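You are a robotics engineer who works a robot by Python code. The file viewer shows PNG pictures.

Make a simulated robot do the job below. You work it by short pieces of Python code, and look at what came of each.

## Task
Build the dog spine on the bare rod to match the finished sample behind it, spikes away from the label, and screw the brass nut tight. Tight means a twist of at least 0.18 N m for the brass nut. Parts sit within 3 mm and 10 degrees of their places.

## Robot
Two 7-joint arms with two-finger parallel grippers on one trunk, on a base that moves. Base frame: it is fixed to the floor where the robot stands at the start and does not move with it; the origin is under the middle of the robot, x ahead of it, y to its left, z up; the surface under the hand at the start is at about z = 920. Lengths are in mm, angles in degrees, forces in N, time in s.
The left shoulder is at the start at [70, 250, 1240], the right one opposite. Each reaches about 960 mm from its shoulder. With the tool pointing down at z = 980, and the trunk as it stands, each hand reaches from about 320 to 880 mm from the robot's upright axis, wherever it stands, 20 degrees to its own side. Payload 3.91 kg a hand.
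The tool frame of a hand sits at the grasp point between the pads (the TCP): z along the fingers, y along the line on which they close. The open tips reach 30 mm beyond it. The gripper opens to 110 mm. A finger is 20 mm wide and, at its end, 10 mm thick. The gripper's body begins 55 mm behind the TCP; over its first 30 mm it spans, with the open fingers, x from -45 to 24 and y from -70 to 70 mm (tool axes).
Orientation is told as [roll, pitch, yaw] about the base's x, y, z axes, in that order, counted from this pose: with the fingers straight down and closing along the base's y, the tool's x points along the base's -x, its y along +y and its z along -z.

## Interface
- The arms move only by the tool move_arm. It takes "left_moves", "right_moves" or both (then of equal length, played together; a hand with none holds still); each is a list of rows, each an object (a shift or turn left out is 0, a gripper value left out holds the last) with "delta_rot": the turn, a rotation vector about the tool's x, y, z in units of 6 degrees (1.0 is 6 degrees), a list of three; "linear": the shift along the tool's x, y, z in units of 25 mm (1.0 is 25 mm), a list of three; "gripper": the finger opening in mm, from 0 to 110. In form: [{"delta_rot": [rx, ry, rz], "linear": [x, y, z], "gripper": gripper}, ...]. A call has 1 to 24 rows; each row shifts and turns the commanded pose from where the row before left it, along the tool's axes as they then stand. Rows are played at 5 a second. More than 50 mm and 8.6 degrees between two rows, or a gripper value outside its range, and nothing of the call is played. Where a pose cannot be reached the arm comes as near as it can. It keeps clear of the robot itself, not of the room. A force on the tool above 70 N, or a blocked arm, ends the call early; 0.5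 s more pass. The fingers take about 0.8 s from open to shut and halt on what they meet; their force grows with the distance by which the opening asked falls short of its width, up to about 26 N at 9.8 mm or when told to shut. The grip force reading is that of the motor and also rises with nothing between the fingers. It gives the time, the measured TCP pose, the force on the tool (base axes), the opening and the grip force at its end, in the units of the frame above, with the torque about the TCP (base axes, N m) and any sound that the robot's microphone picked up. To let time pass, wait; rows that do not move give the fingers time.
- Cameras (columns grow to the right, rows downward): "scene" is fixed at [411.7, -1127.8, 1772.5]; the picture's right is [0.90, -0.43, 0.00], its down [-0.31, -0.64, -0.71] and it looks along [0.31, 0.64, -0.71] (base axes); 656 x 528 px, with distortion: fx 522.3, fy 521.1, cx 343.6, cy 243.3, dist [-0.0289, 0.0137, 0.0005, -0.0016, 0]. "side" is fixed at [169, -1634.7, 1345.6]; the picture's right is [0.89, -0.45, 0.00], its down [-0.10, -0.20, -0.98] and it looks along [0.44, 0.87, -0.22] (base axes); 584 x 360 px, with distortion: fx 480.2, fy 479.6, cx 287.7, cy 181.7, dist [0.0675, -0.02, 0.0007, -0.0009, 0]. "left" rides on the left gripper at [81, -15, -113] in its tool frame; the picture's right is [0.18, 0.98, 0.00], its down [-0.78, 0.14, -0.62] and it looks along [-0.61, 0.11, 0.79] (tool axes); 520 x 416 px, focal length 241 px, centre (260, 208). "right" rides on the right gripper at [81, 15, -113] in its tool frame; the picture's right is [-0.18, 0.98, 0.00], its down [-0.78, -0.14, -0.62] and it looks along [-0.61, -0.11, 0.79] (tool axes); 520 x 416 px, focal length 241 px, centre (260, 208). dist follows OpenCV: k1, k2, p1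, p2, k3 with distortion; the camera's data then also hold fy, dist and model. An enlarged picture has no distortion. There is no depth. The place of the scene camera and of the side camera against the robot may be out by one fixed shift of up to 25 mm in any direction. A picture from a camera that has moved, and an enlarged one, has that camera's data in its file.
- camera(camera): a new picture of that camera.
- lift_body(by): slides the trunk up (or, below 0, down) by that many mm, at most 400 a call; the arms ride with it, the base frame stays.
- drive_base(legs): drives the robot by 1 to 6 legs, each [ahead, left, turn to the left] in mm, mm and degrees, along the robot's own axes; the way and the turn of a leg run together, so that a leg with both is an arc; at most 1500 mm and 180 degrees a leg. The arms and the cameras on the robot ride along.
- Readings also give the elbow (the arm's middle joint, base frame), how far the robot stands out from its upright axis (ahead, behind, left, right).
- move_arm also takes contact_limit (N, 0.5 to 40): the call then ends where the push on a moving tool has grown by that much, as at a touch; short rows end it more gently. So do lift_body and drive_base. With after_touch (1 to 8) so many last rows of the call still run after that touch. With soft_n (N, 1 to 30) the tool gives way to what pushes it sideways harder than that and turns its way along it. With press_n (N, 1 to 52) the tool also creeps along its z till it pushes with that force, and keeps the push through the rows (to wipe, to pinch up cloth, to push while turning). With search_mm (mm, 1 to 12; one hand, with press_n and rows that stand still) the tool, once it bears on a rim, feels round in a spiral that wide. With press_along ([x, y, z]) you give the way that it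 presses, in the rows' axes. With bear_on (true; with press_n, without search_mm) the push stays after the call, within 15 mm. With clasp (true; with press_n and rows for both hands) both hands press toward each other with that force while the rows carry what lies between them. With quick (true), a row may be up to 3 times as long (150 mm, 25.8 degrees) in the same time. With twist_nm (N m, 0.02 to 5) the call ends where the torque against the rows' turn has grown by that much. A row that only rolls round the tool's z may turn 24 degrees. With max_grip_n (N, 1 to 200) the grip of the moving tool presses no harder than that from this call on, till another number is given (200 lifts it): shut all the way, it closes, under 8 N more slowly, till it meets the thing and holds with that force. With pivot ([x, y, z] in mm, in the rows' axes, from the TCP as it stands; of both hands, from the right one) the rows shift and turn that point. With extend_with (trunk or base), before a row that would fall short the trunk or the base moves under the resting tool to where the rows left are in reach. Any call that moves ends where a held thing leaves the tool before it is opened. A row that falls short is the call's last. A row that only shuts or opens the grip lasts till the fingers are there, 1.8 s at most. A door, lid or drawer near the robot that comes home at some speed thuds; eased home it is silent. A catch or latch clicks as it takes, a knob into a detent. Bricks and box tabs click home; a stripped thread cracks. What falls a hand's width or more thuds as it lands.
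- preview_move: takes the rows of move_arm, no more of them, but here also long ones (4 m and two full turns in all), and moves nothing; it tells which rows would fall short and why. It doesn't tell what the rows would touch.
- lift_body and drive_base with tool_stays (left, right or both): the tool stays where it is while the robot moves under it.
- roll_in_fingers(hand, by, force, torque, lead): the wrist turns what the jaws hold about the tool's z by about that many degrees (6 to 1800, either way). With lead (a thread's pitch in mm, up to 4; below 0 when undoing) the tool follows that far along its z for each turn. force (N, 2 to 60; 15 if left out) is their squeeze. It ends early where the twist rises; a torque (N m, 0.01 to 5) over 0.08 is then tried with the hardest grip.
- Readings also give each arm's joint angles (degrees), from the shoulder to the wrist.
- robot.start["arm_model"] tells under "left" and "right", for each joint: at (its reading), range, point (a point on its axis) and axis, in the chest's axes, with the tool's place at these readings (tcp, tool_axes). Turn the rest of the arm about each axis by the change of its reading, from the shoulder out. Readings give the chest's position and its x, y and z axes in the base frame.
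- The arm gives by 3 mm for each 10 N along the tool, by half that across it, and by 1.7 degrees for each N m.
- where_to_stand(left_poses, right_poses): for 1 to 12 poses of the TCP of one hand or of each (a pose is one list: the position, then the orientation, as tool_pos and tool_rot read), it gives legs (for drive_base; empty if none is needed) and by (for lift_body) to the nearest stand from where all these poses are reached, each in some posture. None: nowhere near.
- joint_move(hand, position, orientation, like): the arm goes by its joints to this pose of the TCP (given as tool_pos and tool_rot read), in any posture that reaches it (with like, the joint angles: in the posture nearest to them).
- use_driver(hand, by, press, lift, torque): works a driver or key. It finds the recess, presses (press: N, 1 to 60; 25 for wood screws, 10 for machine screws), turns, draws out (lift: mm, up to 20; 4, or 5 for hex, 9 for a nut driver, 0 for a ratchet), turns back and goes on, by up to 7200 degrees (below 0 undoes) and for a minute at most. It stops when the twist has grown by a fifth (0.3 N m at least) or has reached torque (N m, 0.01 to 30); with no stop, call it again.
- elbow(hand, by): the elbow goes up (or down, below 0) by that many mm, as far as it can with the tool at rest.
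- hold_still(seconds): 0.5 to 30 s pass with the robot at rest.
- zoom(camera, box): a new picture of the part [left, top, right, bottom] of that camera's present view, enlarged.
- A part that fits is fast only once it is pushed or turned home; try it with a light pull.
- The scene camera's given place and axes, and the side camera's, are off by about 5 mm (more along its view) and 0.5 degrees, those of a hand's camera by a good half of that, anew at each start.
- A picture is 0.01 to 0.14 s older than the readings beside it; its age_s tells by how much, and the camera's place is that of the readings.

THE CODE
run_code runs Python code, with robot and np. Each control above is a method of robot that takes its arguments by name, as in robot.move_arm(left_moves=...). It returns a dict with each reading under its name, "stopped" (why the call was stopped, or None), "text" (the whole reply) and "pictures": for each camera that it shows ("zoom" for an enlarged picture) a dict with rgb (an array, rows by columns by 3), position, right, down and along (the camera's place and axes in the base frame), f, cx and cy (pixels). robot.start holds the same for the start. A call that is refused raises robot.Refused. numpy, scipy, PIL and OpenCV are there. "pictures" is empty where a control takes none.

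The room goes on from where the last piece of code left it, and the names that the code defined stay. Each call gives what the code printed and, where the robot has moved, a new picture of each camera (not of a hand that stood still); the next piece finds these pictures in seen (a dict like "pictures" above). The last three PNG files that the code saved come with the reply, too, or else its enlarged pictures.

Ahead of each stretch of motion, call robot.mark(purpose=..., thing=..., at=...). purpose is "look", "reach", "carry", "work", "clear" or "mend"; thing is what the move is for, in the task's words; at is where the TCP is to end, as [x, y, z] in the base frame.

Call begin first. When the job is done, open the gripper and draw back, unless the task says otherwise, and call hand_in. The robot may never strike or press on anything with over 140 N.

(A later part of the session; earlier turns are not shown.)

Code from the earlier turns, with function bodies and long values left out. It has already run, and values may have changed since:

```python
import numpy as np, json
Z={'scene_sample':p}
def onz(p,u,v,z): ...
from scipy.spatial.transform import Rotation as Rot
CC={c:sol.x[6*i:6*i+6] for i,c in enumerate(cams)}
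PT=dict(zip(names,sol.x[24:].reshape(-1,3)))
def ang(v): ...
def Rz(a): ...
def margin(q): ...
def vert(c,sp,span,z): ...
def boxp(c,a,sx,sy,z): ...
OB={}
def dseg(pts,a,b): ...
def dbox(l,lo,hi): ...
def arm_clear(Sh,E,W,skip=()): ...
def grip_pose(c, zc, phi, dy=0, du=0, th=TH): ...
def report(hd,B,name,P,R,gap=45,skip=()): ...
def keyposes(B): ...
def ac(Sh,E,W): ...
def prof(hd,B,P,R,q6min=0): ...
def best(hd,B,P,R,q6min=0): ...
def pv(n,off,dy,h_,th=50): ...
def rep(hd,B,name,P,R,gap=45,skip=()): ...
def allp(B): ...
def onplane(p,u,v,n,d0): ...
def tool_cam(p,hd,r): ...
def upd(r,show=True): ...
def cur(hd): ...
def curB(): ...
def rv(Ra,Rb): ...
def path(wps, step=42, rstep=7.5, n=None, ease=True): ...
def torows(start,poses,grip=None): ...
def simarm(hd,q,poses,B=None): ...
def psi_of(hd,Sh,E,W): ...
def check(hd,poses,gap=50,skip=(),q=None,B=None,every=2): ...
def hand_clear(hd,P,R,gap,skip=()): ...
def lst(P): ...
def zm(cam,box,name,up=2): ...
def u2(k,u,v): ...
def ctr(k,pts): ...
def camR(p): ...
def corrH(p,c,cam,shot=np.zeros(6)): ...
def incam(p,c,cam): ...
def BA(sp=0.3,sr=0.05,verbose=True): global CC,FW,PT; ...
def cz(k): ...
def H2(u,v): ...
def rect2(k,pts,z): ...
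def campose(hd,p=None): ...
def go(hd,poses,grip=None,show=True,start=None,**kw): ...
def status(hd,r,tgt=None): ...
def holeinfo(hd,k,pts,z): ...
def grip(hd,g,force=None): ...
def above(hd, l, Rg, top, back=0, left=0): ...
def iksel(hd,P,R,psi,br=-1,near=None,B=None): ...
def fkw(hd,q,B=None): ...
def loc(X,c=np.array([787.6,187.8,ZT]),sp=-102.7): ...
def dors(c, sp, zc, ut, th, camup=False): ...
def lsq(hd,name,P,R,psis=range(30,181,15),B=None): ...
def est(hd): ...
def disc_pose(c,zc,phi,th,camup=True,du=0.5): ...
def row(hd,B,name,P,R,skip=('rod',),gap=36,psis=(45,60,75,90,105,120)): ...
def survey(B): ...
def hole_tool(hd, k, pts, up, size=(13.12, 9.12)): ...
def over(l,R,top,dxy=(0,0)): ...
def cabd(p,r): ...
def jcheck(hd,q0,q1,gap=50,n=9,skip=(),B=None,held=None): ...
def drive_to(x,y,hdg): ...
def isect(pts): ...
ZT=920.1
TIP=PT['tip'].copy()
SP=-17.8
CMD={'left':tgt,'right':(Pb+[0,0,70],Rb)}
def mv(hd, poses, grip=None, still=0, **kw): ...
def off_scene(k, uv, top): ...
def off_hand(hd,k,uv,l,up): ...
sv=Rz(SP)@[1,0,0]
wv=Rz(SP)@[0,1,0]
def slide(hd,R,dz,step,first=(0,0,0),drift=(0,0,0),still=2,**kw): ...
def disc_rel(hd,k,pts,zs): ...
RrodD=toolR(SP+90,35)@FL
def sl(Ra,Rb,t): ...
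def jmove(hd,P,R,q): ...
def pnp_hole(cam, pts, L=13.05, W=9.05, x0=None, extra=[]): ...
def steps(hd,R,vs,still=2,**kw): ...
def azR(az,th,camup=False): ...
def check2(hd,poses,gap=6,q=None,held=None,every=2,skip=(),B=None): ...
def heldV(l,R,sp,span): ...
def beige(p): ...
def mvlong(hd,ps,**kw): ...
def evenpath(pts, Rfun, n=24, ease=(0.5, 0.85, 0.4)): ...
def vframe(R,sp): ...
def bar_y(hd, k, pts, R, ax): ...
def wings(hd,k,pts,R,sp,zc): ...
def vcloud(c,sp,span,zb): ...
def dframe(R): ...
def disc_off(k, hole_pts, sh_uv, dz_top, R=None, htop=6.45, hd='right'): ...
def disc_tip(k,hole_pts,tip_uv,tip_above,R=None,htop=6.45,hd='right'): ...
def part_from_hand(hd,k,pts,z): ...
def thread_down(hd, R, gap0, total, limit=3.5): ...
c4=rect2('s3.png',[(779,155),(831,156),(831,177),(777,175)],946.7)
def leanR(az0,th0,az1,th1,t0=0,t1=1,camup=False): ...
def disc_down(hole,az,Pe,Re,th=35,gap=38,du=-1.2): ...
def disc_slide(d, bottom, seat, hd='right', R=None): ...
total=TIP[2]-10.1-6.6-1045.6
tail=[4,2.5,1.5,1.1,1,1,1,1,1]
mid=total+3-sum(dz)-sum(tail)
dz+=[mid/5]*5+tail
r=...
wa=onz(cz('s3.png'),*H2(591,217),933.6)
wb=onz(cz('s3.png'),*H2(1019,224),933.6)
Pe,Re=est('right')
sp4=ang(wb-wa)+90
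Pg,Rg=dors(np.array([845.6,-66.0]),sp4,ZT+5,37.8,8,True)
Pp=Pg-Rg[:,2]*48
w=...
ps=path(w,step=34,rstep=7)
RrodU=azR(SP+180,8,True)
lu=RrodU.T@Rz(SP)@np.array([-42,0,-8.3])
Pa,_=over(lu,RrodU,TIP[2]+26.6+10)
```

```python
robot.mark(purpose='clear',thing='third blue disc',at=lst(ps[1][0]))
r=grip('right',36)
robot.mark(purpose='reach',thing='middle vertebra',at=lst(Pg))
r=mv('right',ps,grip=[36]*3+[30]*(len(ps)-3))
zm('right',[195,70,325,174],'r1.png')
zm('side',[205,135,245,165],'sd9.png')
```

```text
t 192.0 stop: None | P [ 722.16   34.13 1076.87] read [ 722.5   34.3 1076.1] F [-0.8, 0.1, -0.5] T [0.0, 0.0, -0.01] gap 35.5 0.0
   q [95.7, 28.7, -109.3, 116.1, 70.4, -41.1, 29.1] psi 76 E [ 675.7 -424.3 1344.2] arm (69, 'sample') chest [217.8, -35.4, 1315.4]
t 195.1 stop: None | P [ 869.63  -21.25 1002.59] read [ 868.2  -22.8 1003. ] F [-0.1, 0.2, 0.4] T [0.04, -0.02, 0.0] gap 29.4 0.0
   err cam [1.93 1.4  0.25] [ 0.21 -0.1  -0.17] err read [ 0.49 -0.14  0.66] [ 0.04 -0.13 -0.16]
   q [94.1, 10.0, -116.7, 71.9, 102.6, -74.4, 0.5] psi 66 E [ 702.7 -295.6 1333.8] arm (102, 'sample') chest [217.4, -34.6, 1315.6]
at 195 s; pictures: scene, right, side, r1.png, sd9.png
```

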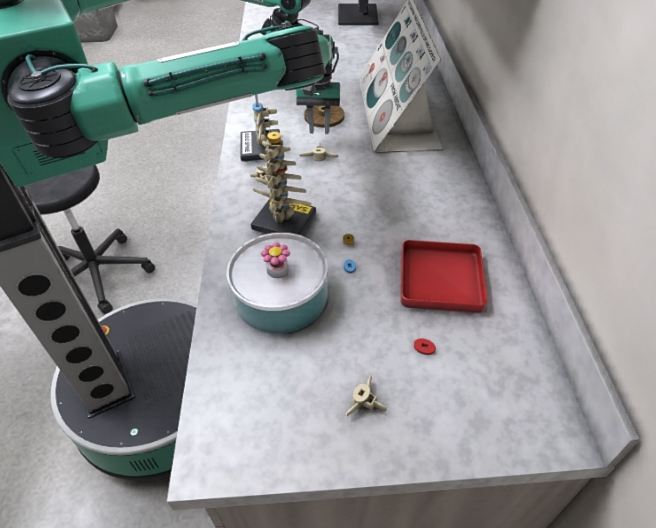

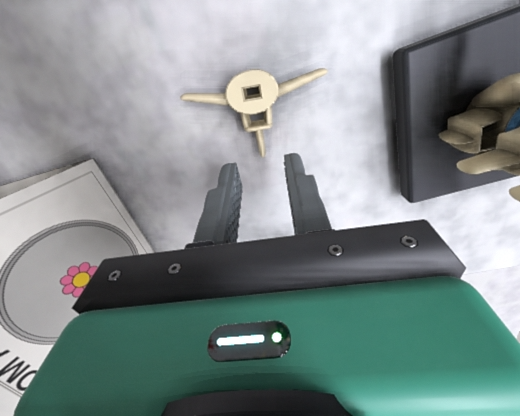

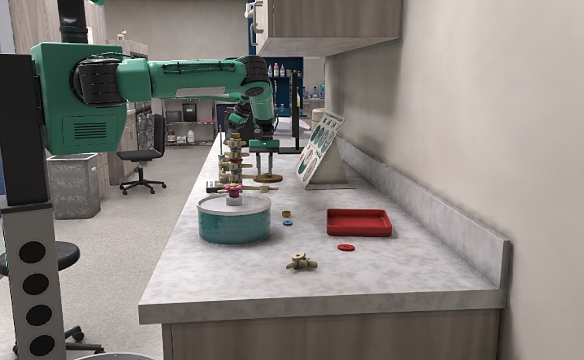

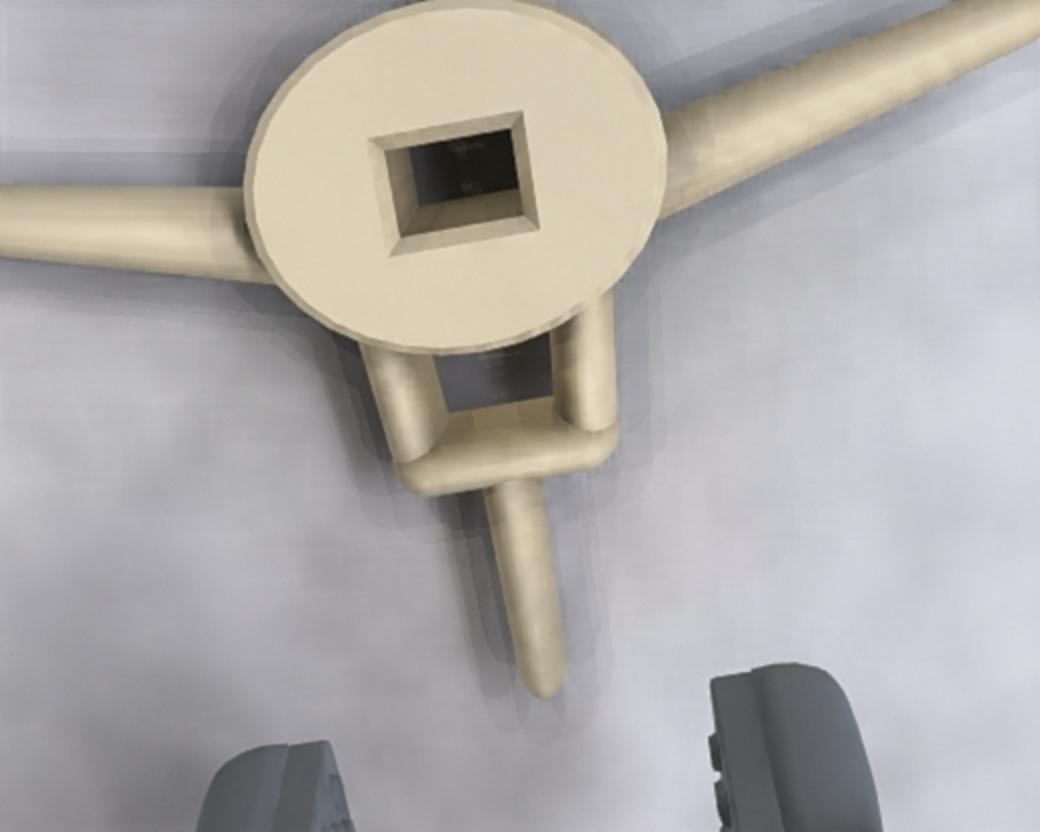

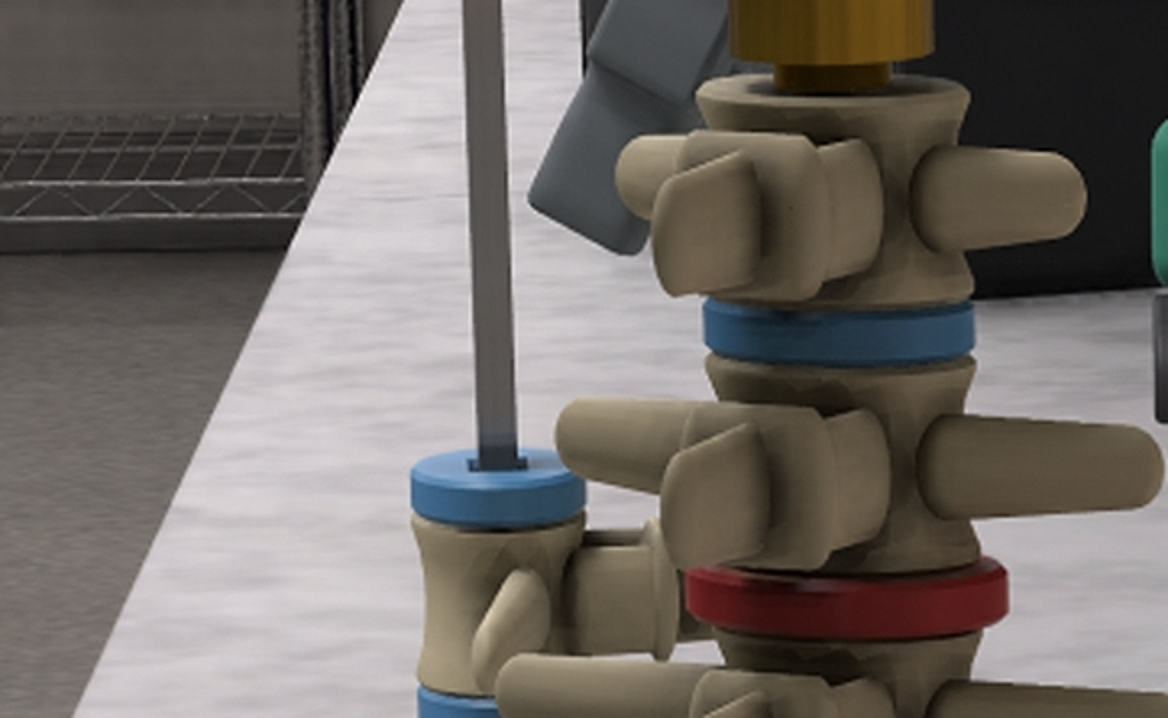

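```python
pts=[(368,139),(523,111),(540,230),(389,256)]
hole,Pe,Re=part_from_hand('right','r1.png',pts,946.7)
cam=incam(Z['r1.png'],CC['R'],'R');up_=Re.T@[0,0,1]
tipS=Pe+Re@onplane(cam,*H2(544,698),up_,933.5-Pe[2]);spm=ang(tipS-hole);print(spm,np.linalg.norm((tipS-hole)[:2]))
CMD['right']=(Pe,Re)
Pg,Rg=dors(hole,spm,ZT+5,37.8,8,True)
if abs(spm-sp4)<2 and np.linalg.norm(hole[:2]-[845.6,-66])<2.5:
    ps=[(Pe+(Pg-Pe)*np.array([a_,a_,b_]),sl(Re,Rg,a_)) for a_,b_ in ((0.35,0.3),(0.7,0.6),(0.92,0.85),(1,1))]
    r=mv('right',ps,grip=[26,22,20,20],contact_limit=5)
    zm('right',[170,40,350,184],'r4.png')
```

```text
hole [845.4  -66.78 946.7 ] size 13.07 9.1 dirs 152.1 62.0
61.757525834266396 49.52387100871855
t 197.6 stop: None | P [866.58 -31.16 953.23] read [866.  -29.9 953.7] F [0.0, -0.2, 0.2] T [0.02, 0.01, 0.0] gap 19.9 0.0
   err cam [ 1.32 -1.36 -1.57] [-0.06  0.18 -0.04] err read [ 0.74 -0.1  -1.11] [-0.04  0.13  0.03]
   q [90.6, 9.7, -118.9, 70.3, 101.0, -71.2, 1.0] psi 64 E [ 703.  -292.  1308.4] arm (75, 'sample') chest [218.8, -34.8, 1314.4]
at 198 s; pictures: scene, right, side, r4.png
```

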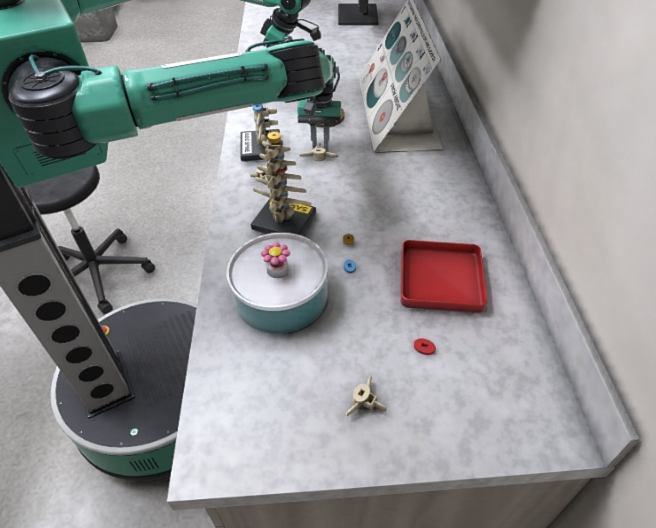

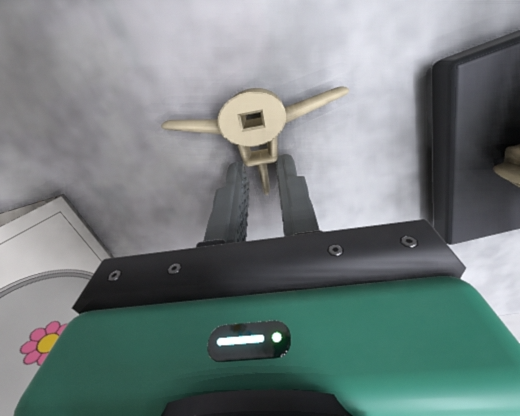

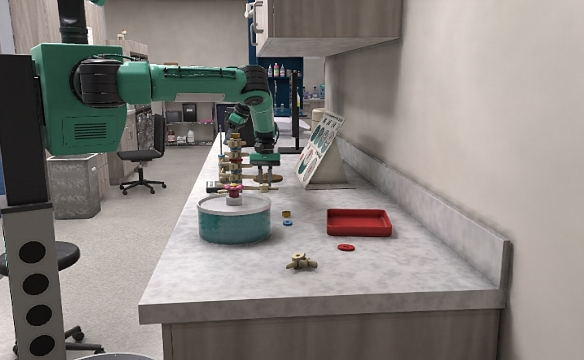

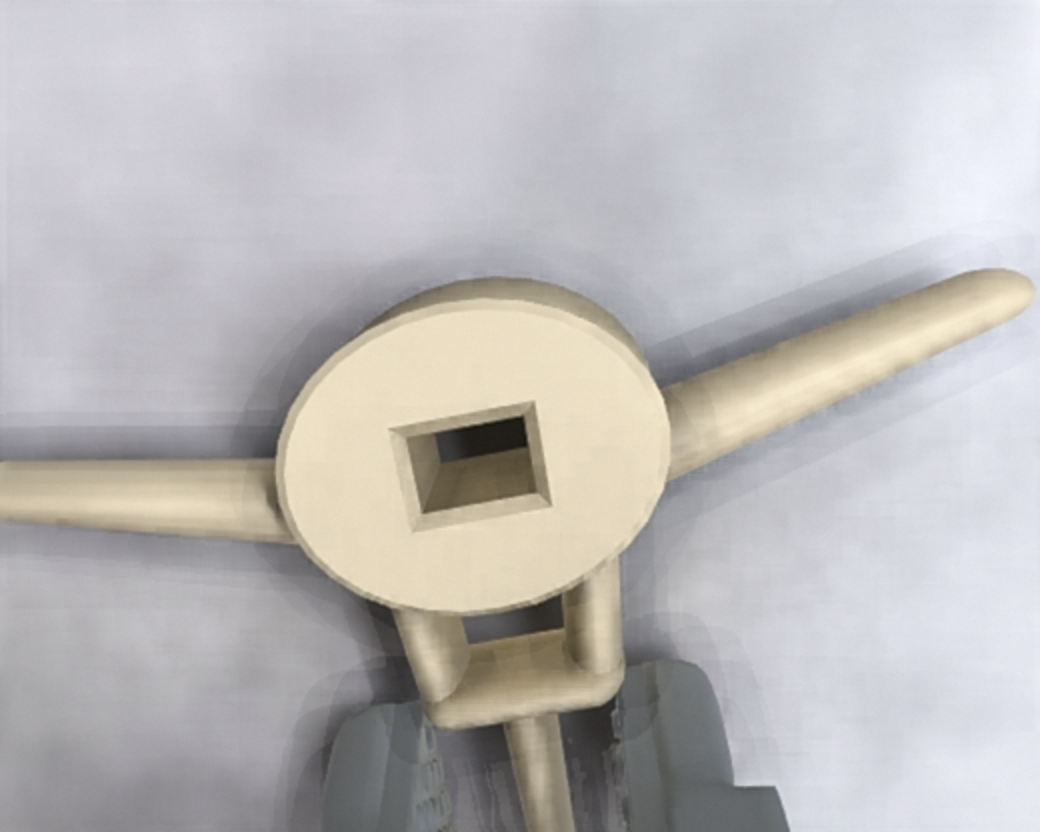

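```python
r=grip('right',0,25)
zm('right',[209,84,296,154],'r5.png')
Pe,Re=est('right');CMD['right']=(Pe,Re);print(Pe)
```

```text
t 198.1 stop: None | P [866.66 -30.22 953.03] read [864.5 -32.1 953.9] F [-0.2, 0.9, 0.3] T [0.0, -0.02, -0.02] gap 4.4 25.7
   q [90.6, 9.7, -118.9, 70.4, 101.0, -71.3, 1.1] psi 64 E [ 702.5 -294.4 1310.5] arm (76, 'sample') chest [218.7, -34.8, 1314.4]
[865.36 -31.35 953.55]
at 198 s; pictures: scene, right, side, r5.png
```

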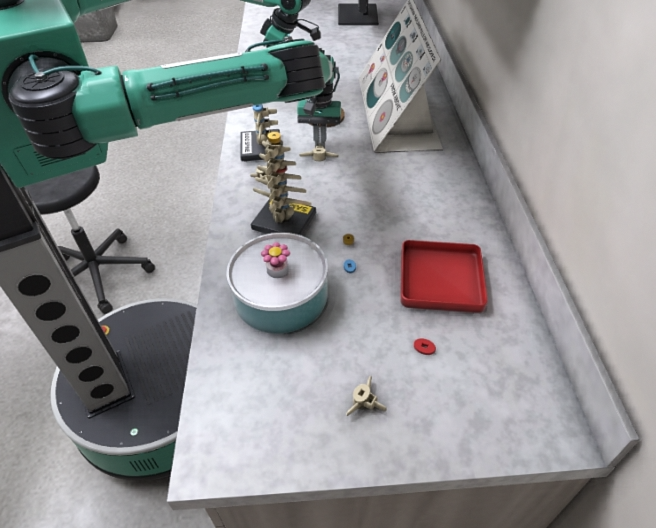

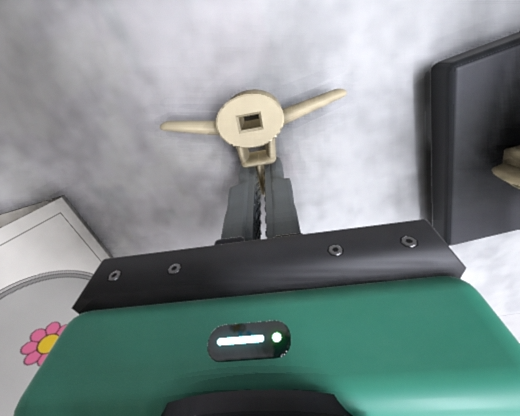

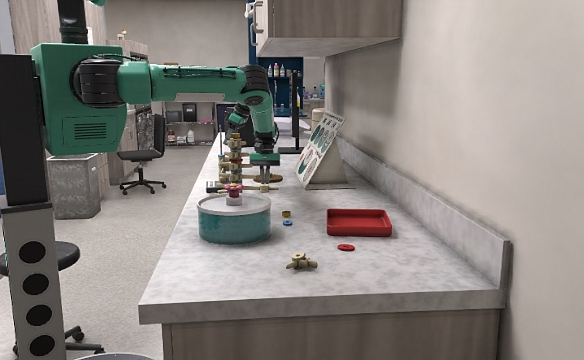

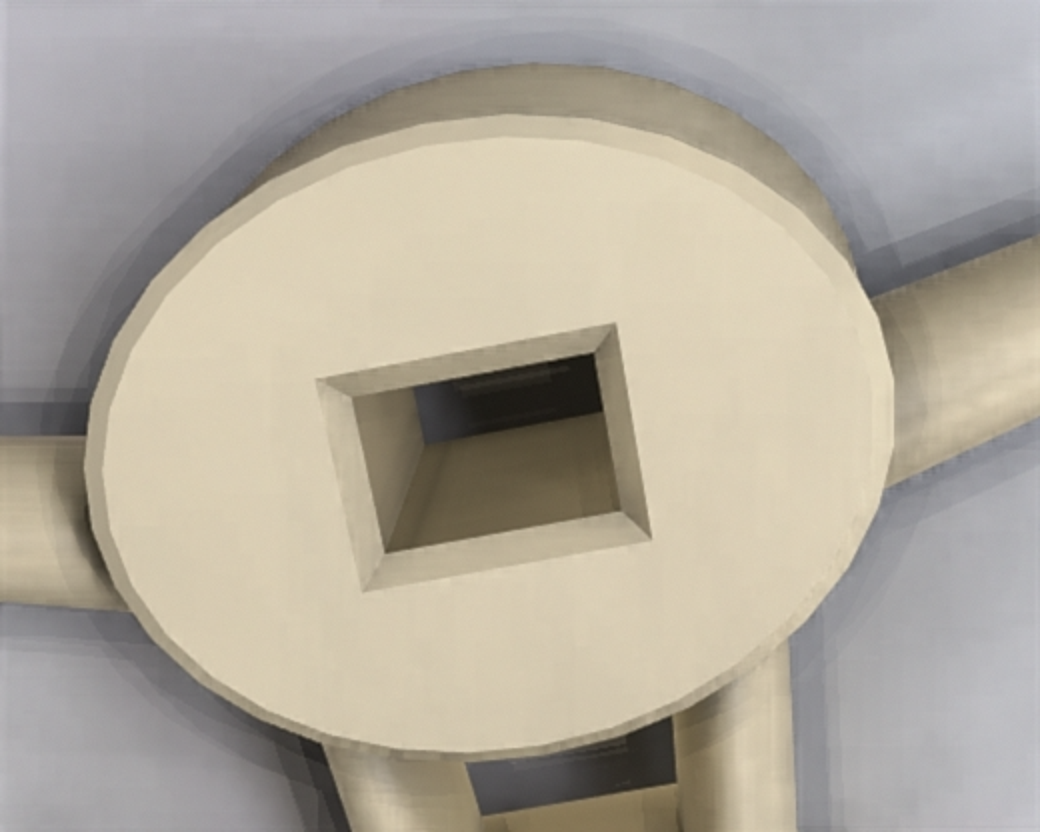

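```python
def vert_in_hand(hd,k,pts,R0_,zt_):
    M=vframe(R0_,SP);up=M.T@[0,0,1];f=hole_tool(hd,k,pts,up);c,a,b=f(zt_)
    print('hole (dorsal,wing,up)',M@c,'size',np.linalg.norm(a).round(2),np.linalg.norm(b).round(2),'dirs',ang(M@a).round(2),ang(M@b).round(2));return c
lu=vert_in_hand('right','r5.png',[(316,380),(616,322),(652,540),(362,592)],RrodU,-6.8)
OB.pop('v106',None);HV=heldV(lu,RrodU,SP,106)
Pa,_=over(lu,RrodU,TIP[2]+26.6+11);Pb=Pa+22*sv-22*wv+[0,0,3]
Pl,_=over(lu,RrodU,1052.5+26.7)
ps=evenpath([Pe,Pe+[0,0,40],[838,-22,1110],[805,-6,1185],Pb,Pa],leanR(241.8,8,162.2,8,0.08,0.93,True),14)
q=check2('right',ps,held=HV,every=1)
q=check2('right',path([(Pa,RrodU),(Pl,RrodU)],step=20),q=q,every=3,skip=('rod',))
```

```text
hole (dorsal,wing,up) [-40.76   0.08  -6.8 ] size 13.1 9.1 dirs 90.44 0.17
rows 14 largest step [24.66  7.34]
0 [865. -31. 966.] hand (58, 'stack') arm (82, 'sample') cab 98 E psi 65 [  91   10 -119   71  102  -72    1] err 0.0 part 39 rodbase
1 [865. -31. 991.] hand (59, 'stack') arm (96, 'sample') cab 88 E psi 65 [  93   11 -118   72  103  -73    4] err 0.0 part 46 rodbase
2 [ 864.  -31. 1015.] hand (65, 'stack') arm (110, 'sample') cab 80 E psi 65 [  95   12 -117   73  105  -75   11] err 0.0 part 60 rodbase
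3 [ 859.  -29. 1039.] hand (76, 'stack') arm (124, 'rod') cab 73 E psi 65 [  97   12 -116   75  107  -76   18] err 0.0 part 50 stack
4 [ 853.  -27. 1063.] hand (77, 'stack') arm (131, 'rod') cab 69 E psi 65 [ 100   13 -116   76  109  -77   26] err 0.0 part 39 stack
5 [ 846.  -25. 1086.] hand (71, 'stack') arm (139, 'rod') cab 66 E psi 65 [ 102   14 -115   78  111  -78   34] err 0.0 part 36 stack
6 [ 838.  -22. 1110.] hand (73, 'stack') arm (149, 'rod') cab 53 F psi 65 [ 104   15 -115   80  114  -78   42] err 0.0 part 48 stack
7 [ 830.  -18. 1133.] hand (83, 'stack') arm (161, 'rod') cab 39 F psi 65 [ 106   15 -114   81  116  -79   50] err 0.0 part 53 rod
8 [ 821.  -14. 1155.] hand (90, 'rod') arm (174, 'rod') cab 27 F psi 64 [ 109   15 -114   83  118  -79   58] err 0.0 part 45 rod
9 [ 810.   -8. 1177.] hand (79, 'rod') arm (185, 'rod') cab 21 F psi 64 [ 111   16 -113   85  120  -79   66] err 0.0 part 38 rod
10 [ 796.   -3. 1196.] hand (66, 'rod') arm (196, 'rod') cab 22 F psi 63 [ 113   16 -113   87  122  -78   75] err 0.0 part 31 rod
11 [ 777.    4. 1209.] hand (51, 'rod') arm (200, 'rod') cab 32 F psi 62 [ 116   16 -113   90  124  -77   84] err 0.0 part 20 rod
12 [ 767.   22. 1208.] hand (37, 'rod') arm (193, 'rod') cab 42 F psi 61 [ 116   14 -113   90  124  -75   88] err 0.0 part 6 rod
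13 [ 764.   31. 1206.] hand (31, 'rod') arm (190, 'rod') cab 46 F psi 61 [ 116   13 -113   90  125  -75   89] err 0.0 part 2 rod
0 [ 764.   31. 1196.] hand (125, 'stack') arm (180, 'rod') cab 46 F psi 61 [ 115   13 -113   90  124  -74   89] err 0.0 
3 [ 764.   31. 1143.] hand (72, 'stack') arm (130, 'rod') cab 56 F psi 60 [ 111   12 -116   91  121  -70   90] err 0.0 
6 [ 764.   31. 1092.] hand (22, 'stack') arm (84, 'rod') cab 51 E psi 60 [ 107   11 -119   91  117  -65   90] err 0.0 
7 [ 764.   31. 1086.] hand (16, 'stack') arm (79, 'rod') cab 51 E psi 60 [ 107   11 -119   91  117  -65   90] err 0.0
at 198 s; pictures: none, as the robot has not moved
```

```python
RrodU=azR(161.9,8,True)
Pa,_=over(lu,RrodU,TIP[2]+26.6+11);Pb=Pa+8*sv-32*wv+[0,0,2]
ps=evenpath([Pe,Pe+[-2,-2,40],[822,-42,1105],[780,-32,1183],Pb,Pa],leanR(241.8,8,161.9,8,0.08,0.9,True),14)
q=check2('right',ps,held=HV,every=1)
```

```text
rows 14 largest step [25.73  7.64]
0 [865. -32. 966.] hand (58, 'stack') arm (83, 'sample') cab 98 E psi 65 [  91   10 -119   71  102  -72    1] err 0.0 part 39 rodbase
1 [863. -33. 992.] hand (58, 'stack') arm (97, 'sample') cab 88 E psi 65 [  93   11 -118   73  103  -73    4] err 0.0 part 45 rodbase
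2 [ 859.  -35. 1017.] hand (65, 'stack') arm (111, 'sample') cab 81 E psi 65 [  96   13 -117   75  105  -75   12] err 0.0 part 60 rodbase
3 [ 851.  -38. 1042.] hand (77, 'stack') arm (120, 'rod') cab 77 E psi 65 [  98   14 -117   78  107  -76   20] err 0.0 part 54 stack
4 [ 841.  -40. 1065.] hand (77, 'stack') arm (127, 'rod') cab 76 E psi 65 [ 101   16 -116   81  109  -76   28] err 0.0 part 46 stack
5 [ 830.  -42. 1088.] hand (74, 'stack') arm (135, 'rod') cab 67 F psi 65 [ 103   17 -116   84  111  -77   37] err 0.0 part 47 stack
6 [ 819.  -42. 1112.] hand (75, 'rod') arm (145, 'rod') cab 50 F psi 65 [ 106   18 -115   86  113  -77   45] err 0.0 part 58 stack
7 [ 808.  -41. 1135.] hand (74, 'rod') arm (157, 'rod') cab 37 F psi 65 [ 108   19 -115   89  115  -77   54] err 0.0 part 50 rod
8 [ 796.  -38. 1157.] hand (79, 'rod') arm (170, 'rod') cab 27 F psi 64 [ 111   20 -114   91  118  -77   62] err 0.0 part 38 rod
9 [ 783.  -33. 1179.] hand (73, 'rod') arm (183, 'rod') cab 24 F psi 64 [ 113   20 -114   93  120  -77   71] err 0.0 part 26 rod
10 [ 770.  -22. 1198.] hand (57, 'rod') arm (193, 'rod') cab 29 F psi 63 [ 116   20 -114   94  122  -76   80] err 0.0 part 16 rod
11 [ 762.   -1. 1208.] hand (41, 'rod') arm (196, 'rod') cab 39 F psi 62 [ 117   17 -114   94  124  -75   89] err 0.0 part 19 rod
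12 [ 763.   21. 1207.] hand (33, 'rod') arm (192, 'rod') cab 44 F psi 61 [ 116   14 -113   91  124  -75   89] err 0.0 part 5 rod
13 [ 764.   31. 1206.] hand (31, 'rod') arm (190, 'rod') cab 46 F psi 61 [ 116   13 -113   90  125  -75   89] err 0.0 part 2 rod
at 198 s; pictures: none, as the robot has not moved
```

```python
robot.mark(purpose='carry',thing='middle vertebra',at=lst(Pl))
r=mv('right',ps)
zm('right',[209,84,296,154],'r5.png');zm('right',[170,20,350,164],'r6.png')
zm('side',[205,105,245,135],'sd9.png')
```

```text
t 201.4 stop: None | P [ 762.55   30.93 1206.64] read [ 762.    31.1 1207.5] F [0.0, -0.5, 0.0] T [0.0, -0.02, -0.03] gap 4.4 25.5
   err cam [-1.37 -0.23  0.49] [ 0.31 -0.1  -0.16] err read [-1.92 -0.06  1.35] [ 0.19 -0.06  0.07]
   q [116.8, 12.8, -112.8, 90.8, 125.0, -74.5, 89.9] psi 60 E [ 661.1 -321.9 1482.8] arm (190, 'rod') chest [218.3, -34.8, 1314.2]
at 201 s; pictures: scene, right, side, r5.png, r6.png, sd9.png
```

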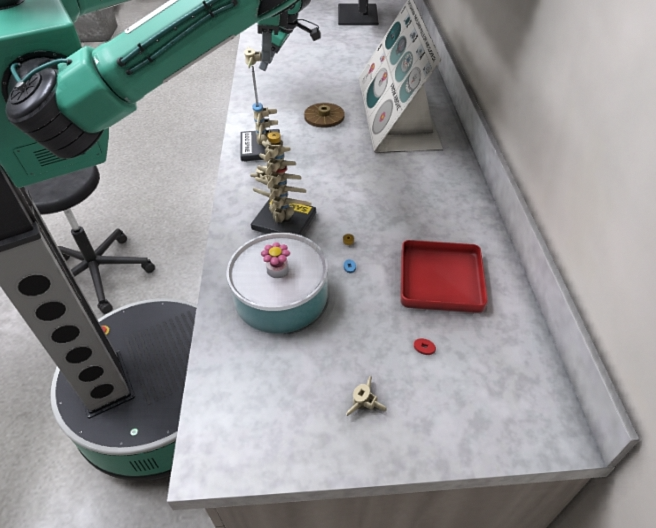

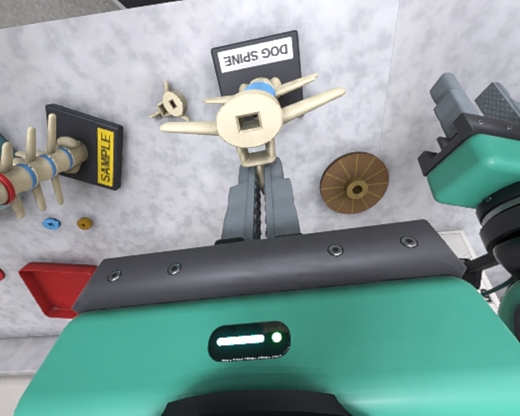

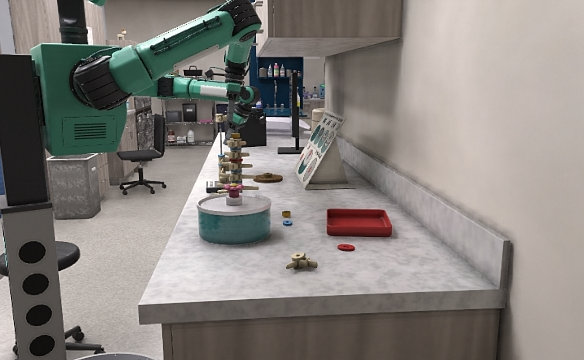

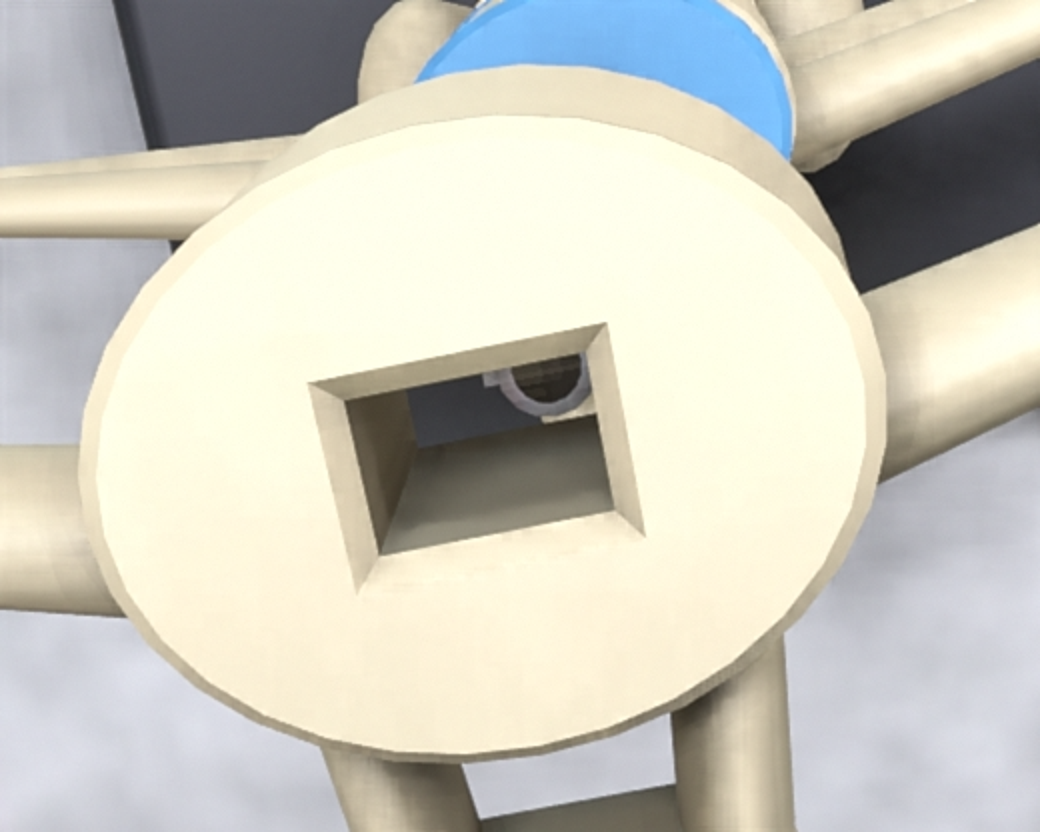

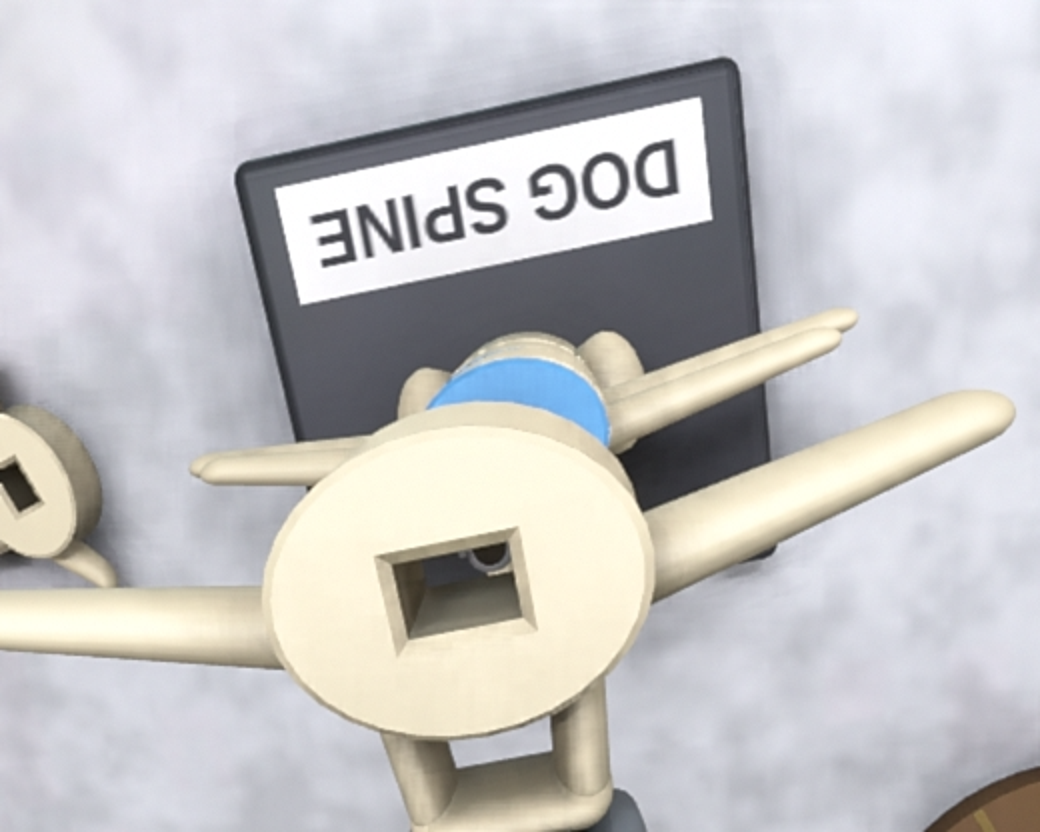

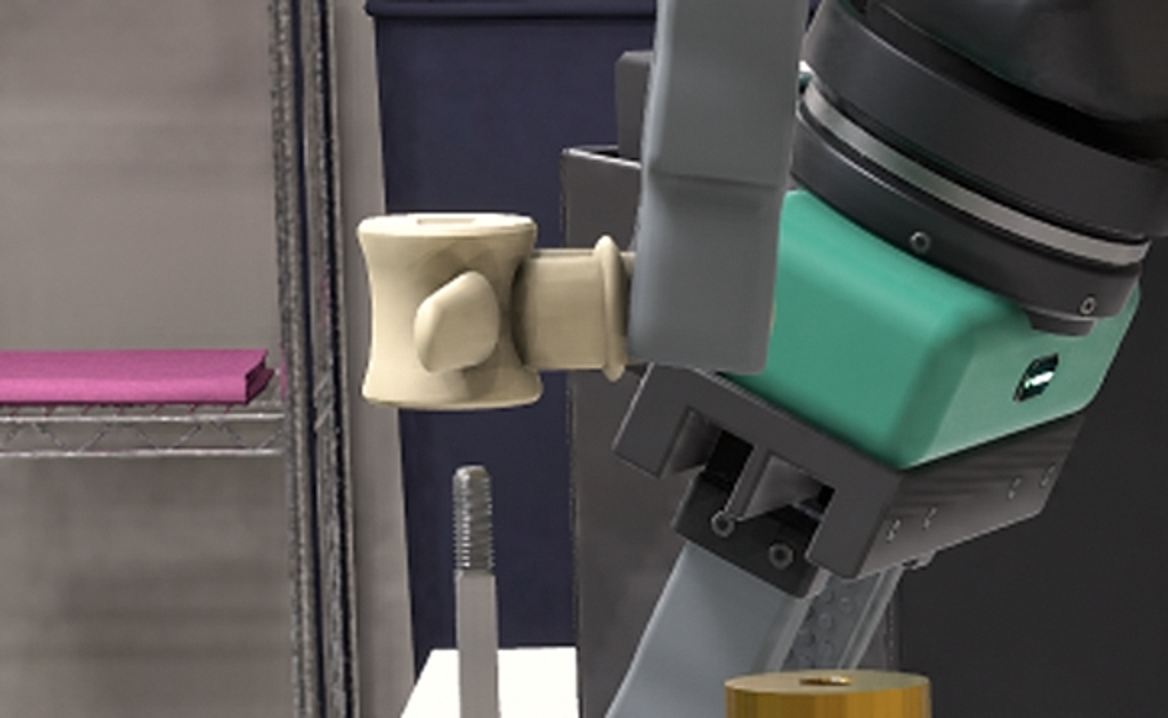

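```python
def vert_off(hd,k,pts,tip_uv,gap,zt_,R0_):
    Pe,Re=est(hd);M=vframe(Re,SP);up=M.T@[0,0,1];c='L' if hd=='left' else 'R';cam=incam(Z[k],CC[c],c)
    Hh=np.array([M@onplane(cam,*H2(u,v),up,zt_) for u,v in pts]);T=M@onplane(cam,*H2(*tip_uv),up,zt_-26.6-gap)
    print('hole',Hh.mean(0),'dir',ang(Hh[1]-Hh[0]+Hh[2]-Hh[3]).round(2),'tip',T,'rod-hole',(T-Hh.mean(0))[:2],'tool tilt error',Rot.from_matrix(Re@R0_.T).as_rotvec(degrees=True));return (T-Hh.mean(0))[:2]
o=vert_off('right','r5.png',[(307,384),(607,322),(646,537),(356,595)],(546,372),10.3,-6.8,RrodU)
d=2.35*sv+o[1]*wv
r=steps('right',RrodU,[d*0.6+[0,0,-4],d*0.4+[0,0,-3],[0,0,-1.3]],still=0)
zm('right',[209,84,296,154],'r5.png');zm('side',[205,105,245,135],'sd9.png')
```

```text
hole [-40.78   0.03  -6.8 ] dir 90.95 tip [-38.19   1.08 -43.7 ] rod-hole [2.58 1.06] tool tilt error [ 0.25 -0.08 -0.04]
t 202.7 stop: None | P [ 762.94   31.65 1197.81] read [ 763.4   32.1 1195.7] F [-1.4, -0.1, -0.1] T [-0.01, -0.01, -0.04] gap 4.4 26.3
   q [116.0, 12.8, -113.2, 90.8, 124.2, -73.9, 89.9] psi 60 E [ 663.7 -317.4 1480.7] arm (182, 'rod') chest [218.4, -34.8, 1314.2]
at 203 s; pictures: scene, right, side, r5.png, sd9.png
```

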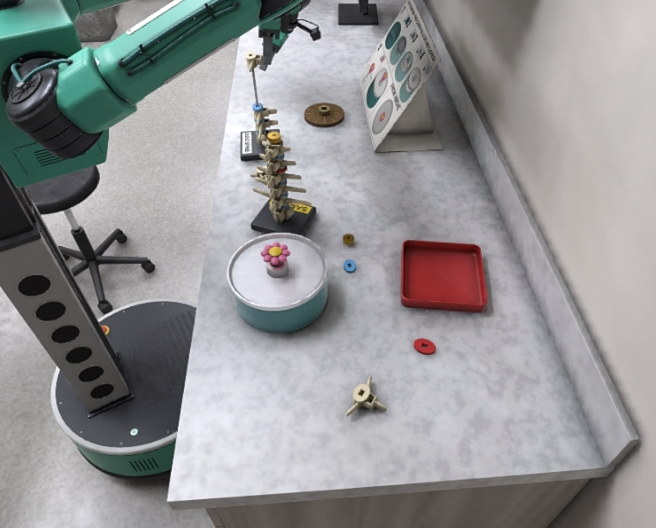

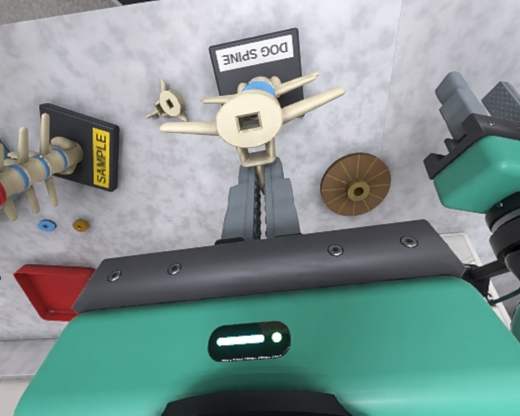

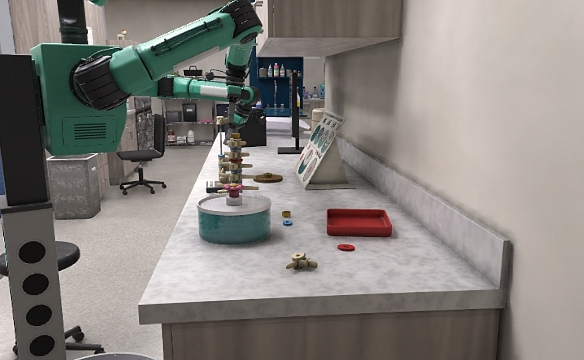

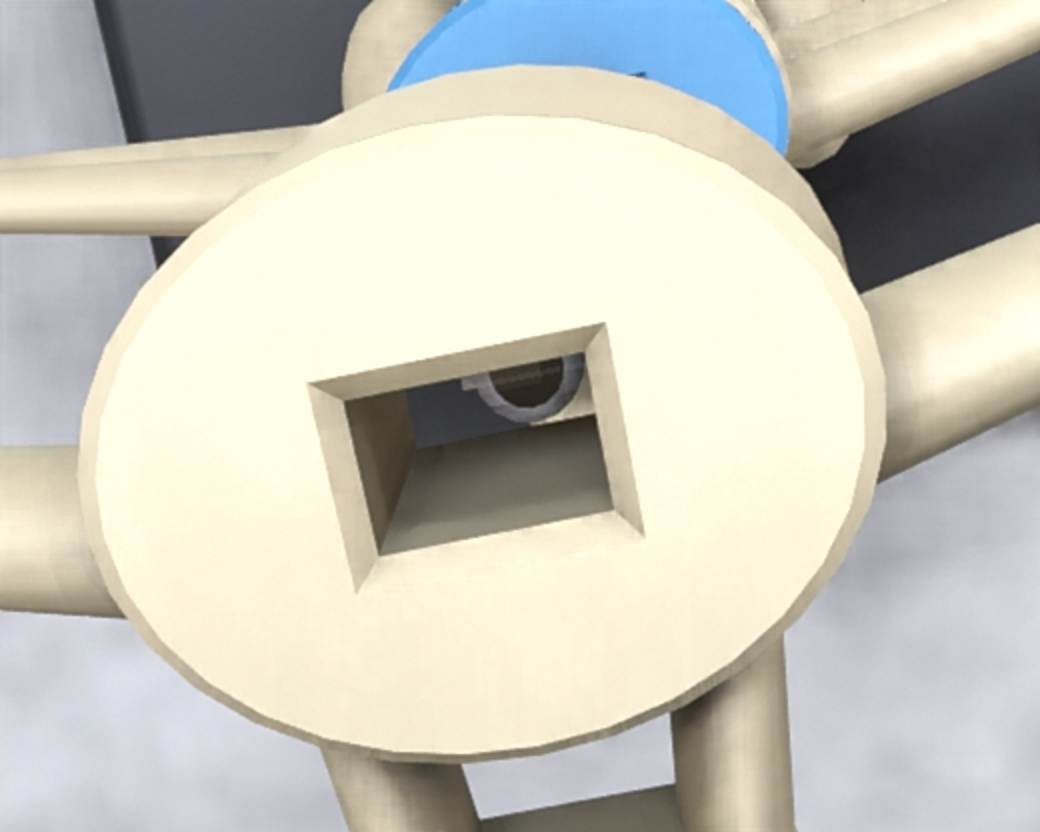

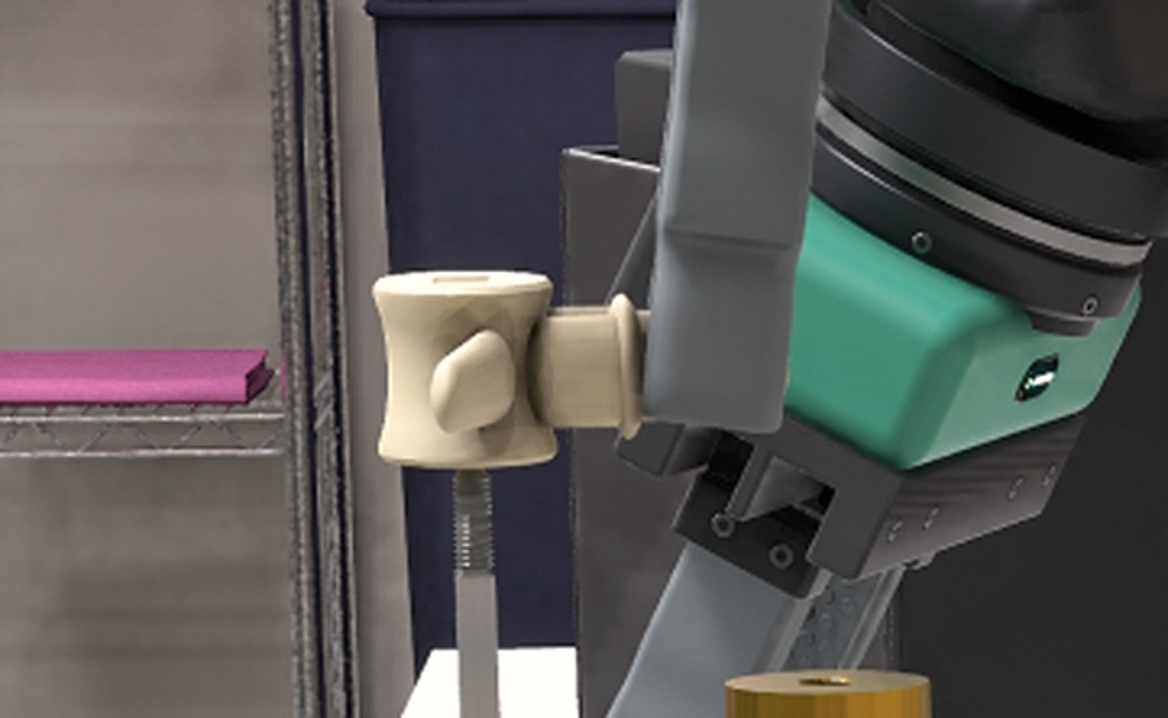

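```python
o=vert_off('right','r5.png',[(307,384),(606,322),(645,537),(356,595)],(527,371),1.4,-6.8,RrodU)
def thread_down(hd,R,gap0,total,d=np.zeros(3),limit=3.5):
    dz=[max(gap0-0.2,0.2),1.3,2,4,4,2.3,1.2,1.1,1.1,1.5,3];tail=[5,3,1.8,1.2,1,1,1,1]
    mid=total+2.6-sum(dz)-sum(tail)
    if mid>0:
        n=max(1,min(5,int(np.ceil(mid/12))));dz+=[mid/n]*n
    else: tail=[1.2]*int(np.ceil((total+2.6-sum(dz))/1.2))
    dz+=tail;print(np.round(np.cumsum(dz),1))
    return steps(hd,R,[(d if i==0 else 0)+np.array([0.15,0.3,0])*x/147+[0,0,-x] for i,x in enumerate(dz)],still=0,soft_n=1,contact_limit=limit)
if abs(o[1])<0.8:
    r=thread_down('right',RrodU,1.4,TIP[2]+1.4-1052.5,0.4*sv+o[1]*wv)
    zm('right',[170,40,350,184],'r6.png');zm('side',[205,135,245,165],'sd9.png')
```

```text
hole [-40.78  -0.05  -6.8 ] dir 91.06 tip [-39.8    0.65 -34.8 ] rod-hole [0.98 0.69] tool tilt error [ 0.2  -0.04  0.02]
[  1.2   2.5   4.5   8.5  12.5  14.8  16.   17.1  18.2  19.7  22.7  37.8  52.9  68.   83.1  98.2 103.2 106.2 108.  109.2 110.2 111.2 112.2 113.2]
t 210.1 stop: stopped in row 24 (right hand): the force on the tool changed by as much as was asked; the commanded pose now lies on the row's line, as far along as the tool got | P [ 763.97   31.06 1087.39] read [ 765.3   31.7 1086.7] F [0.6, -1.3, -0.6] T [0.01, -0.01, -0.01] gap 4.4 25.5
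   q [106.5, 11.4, -117.1, 91.1, 115.6, -66.1, 91.9] psi 62 E [ 690.4 -306.1 1415.1] arm (80, 'rod') chest [218.5, -34.9, 1314.2]
    stopped in row 24 (right hand): the force on the tool changed by as much as was asked; the commanded pose now lies on the row's line, as far along as the tool got
at 210 s; pictures: scene, right, side, r6.png, sd9.png
```

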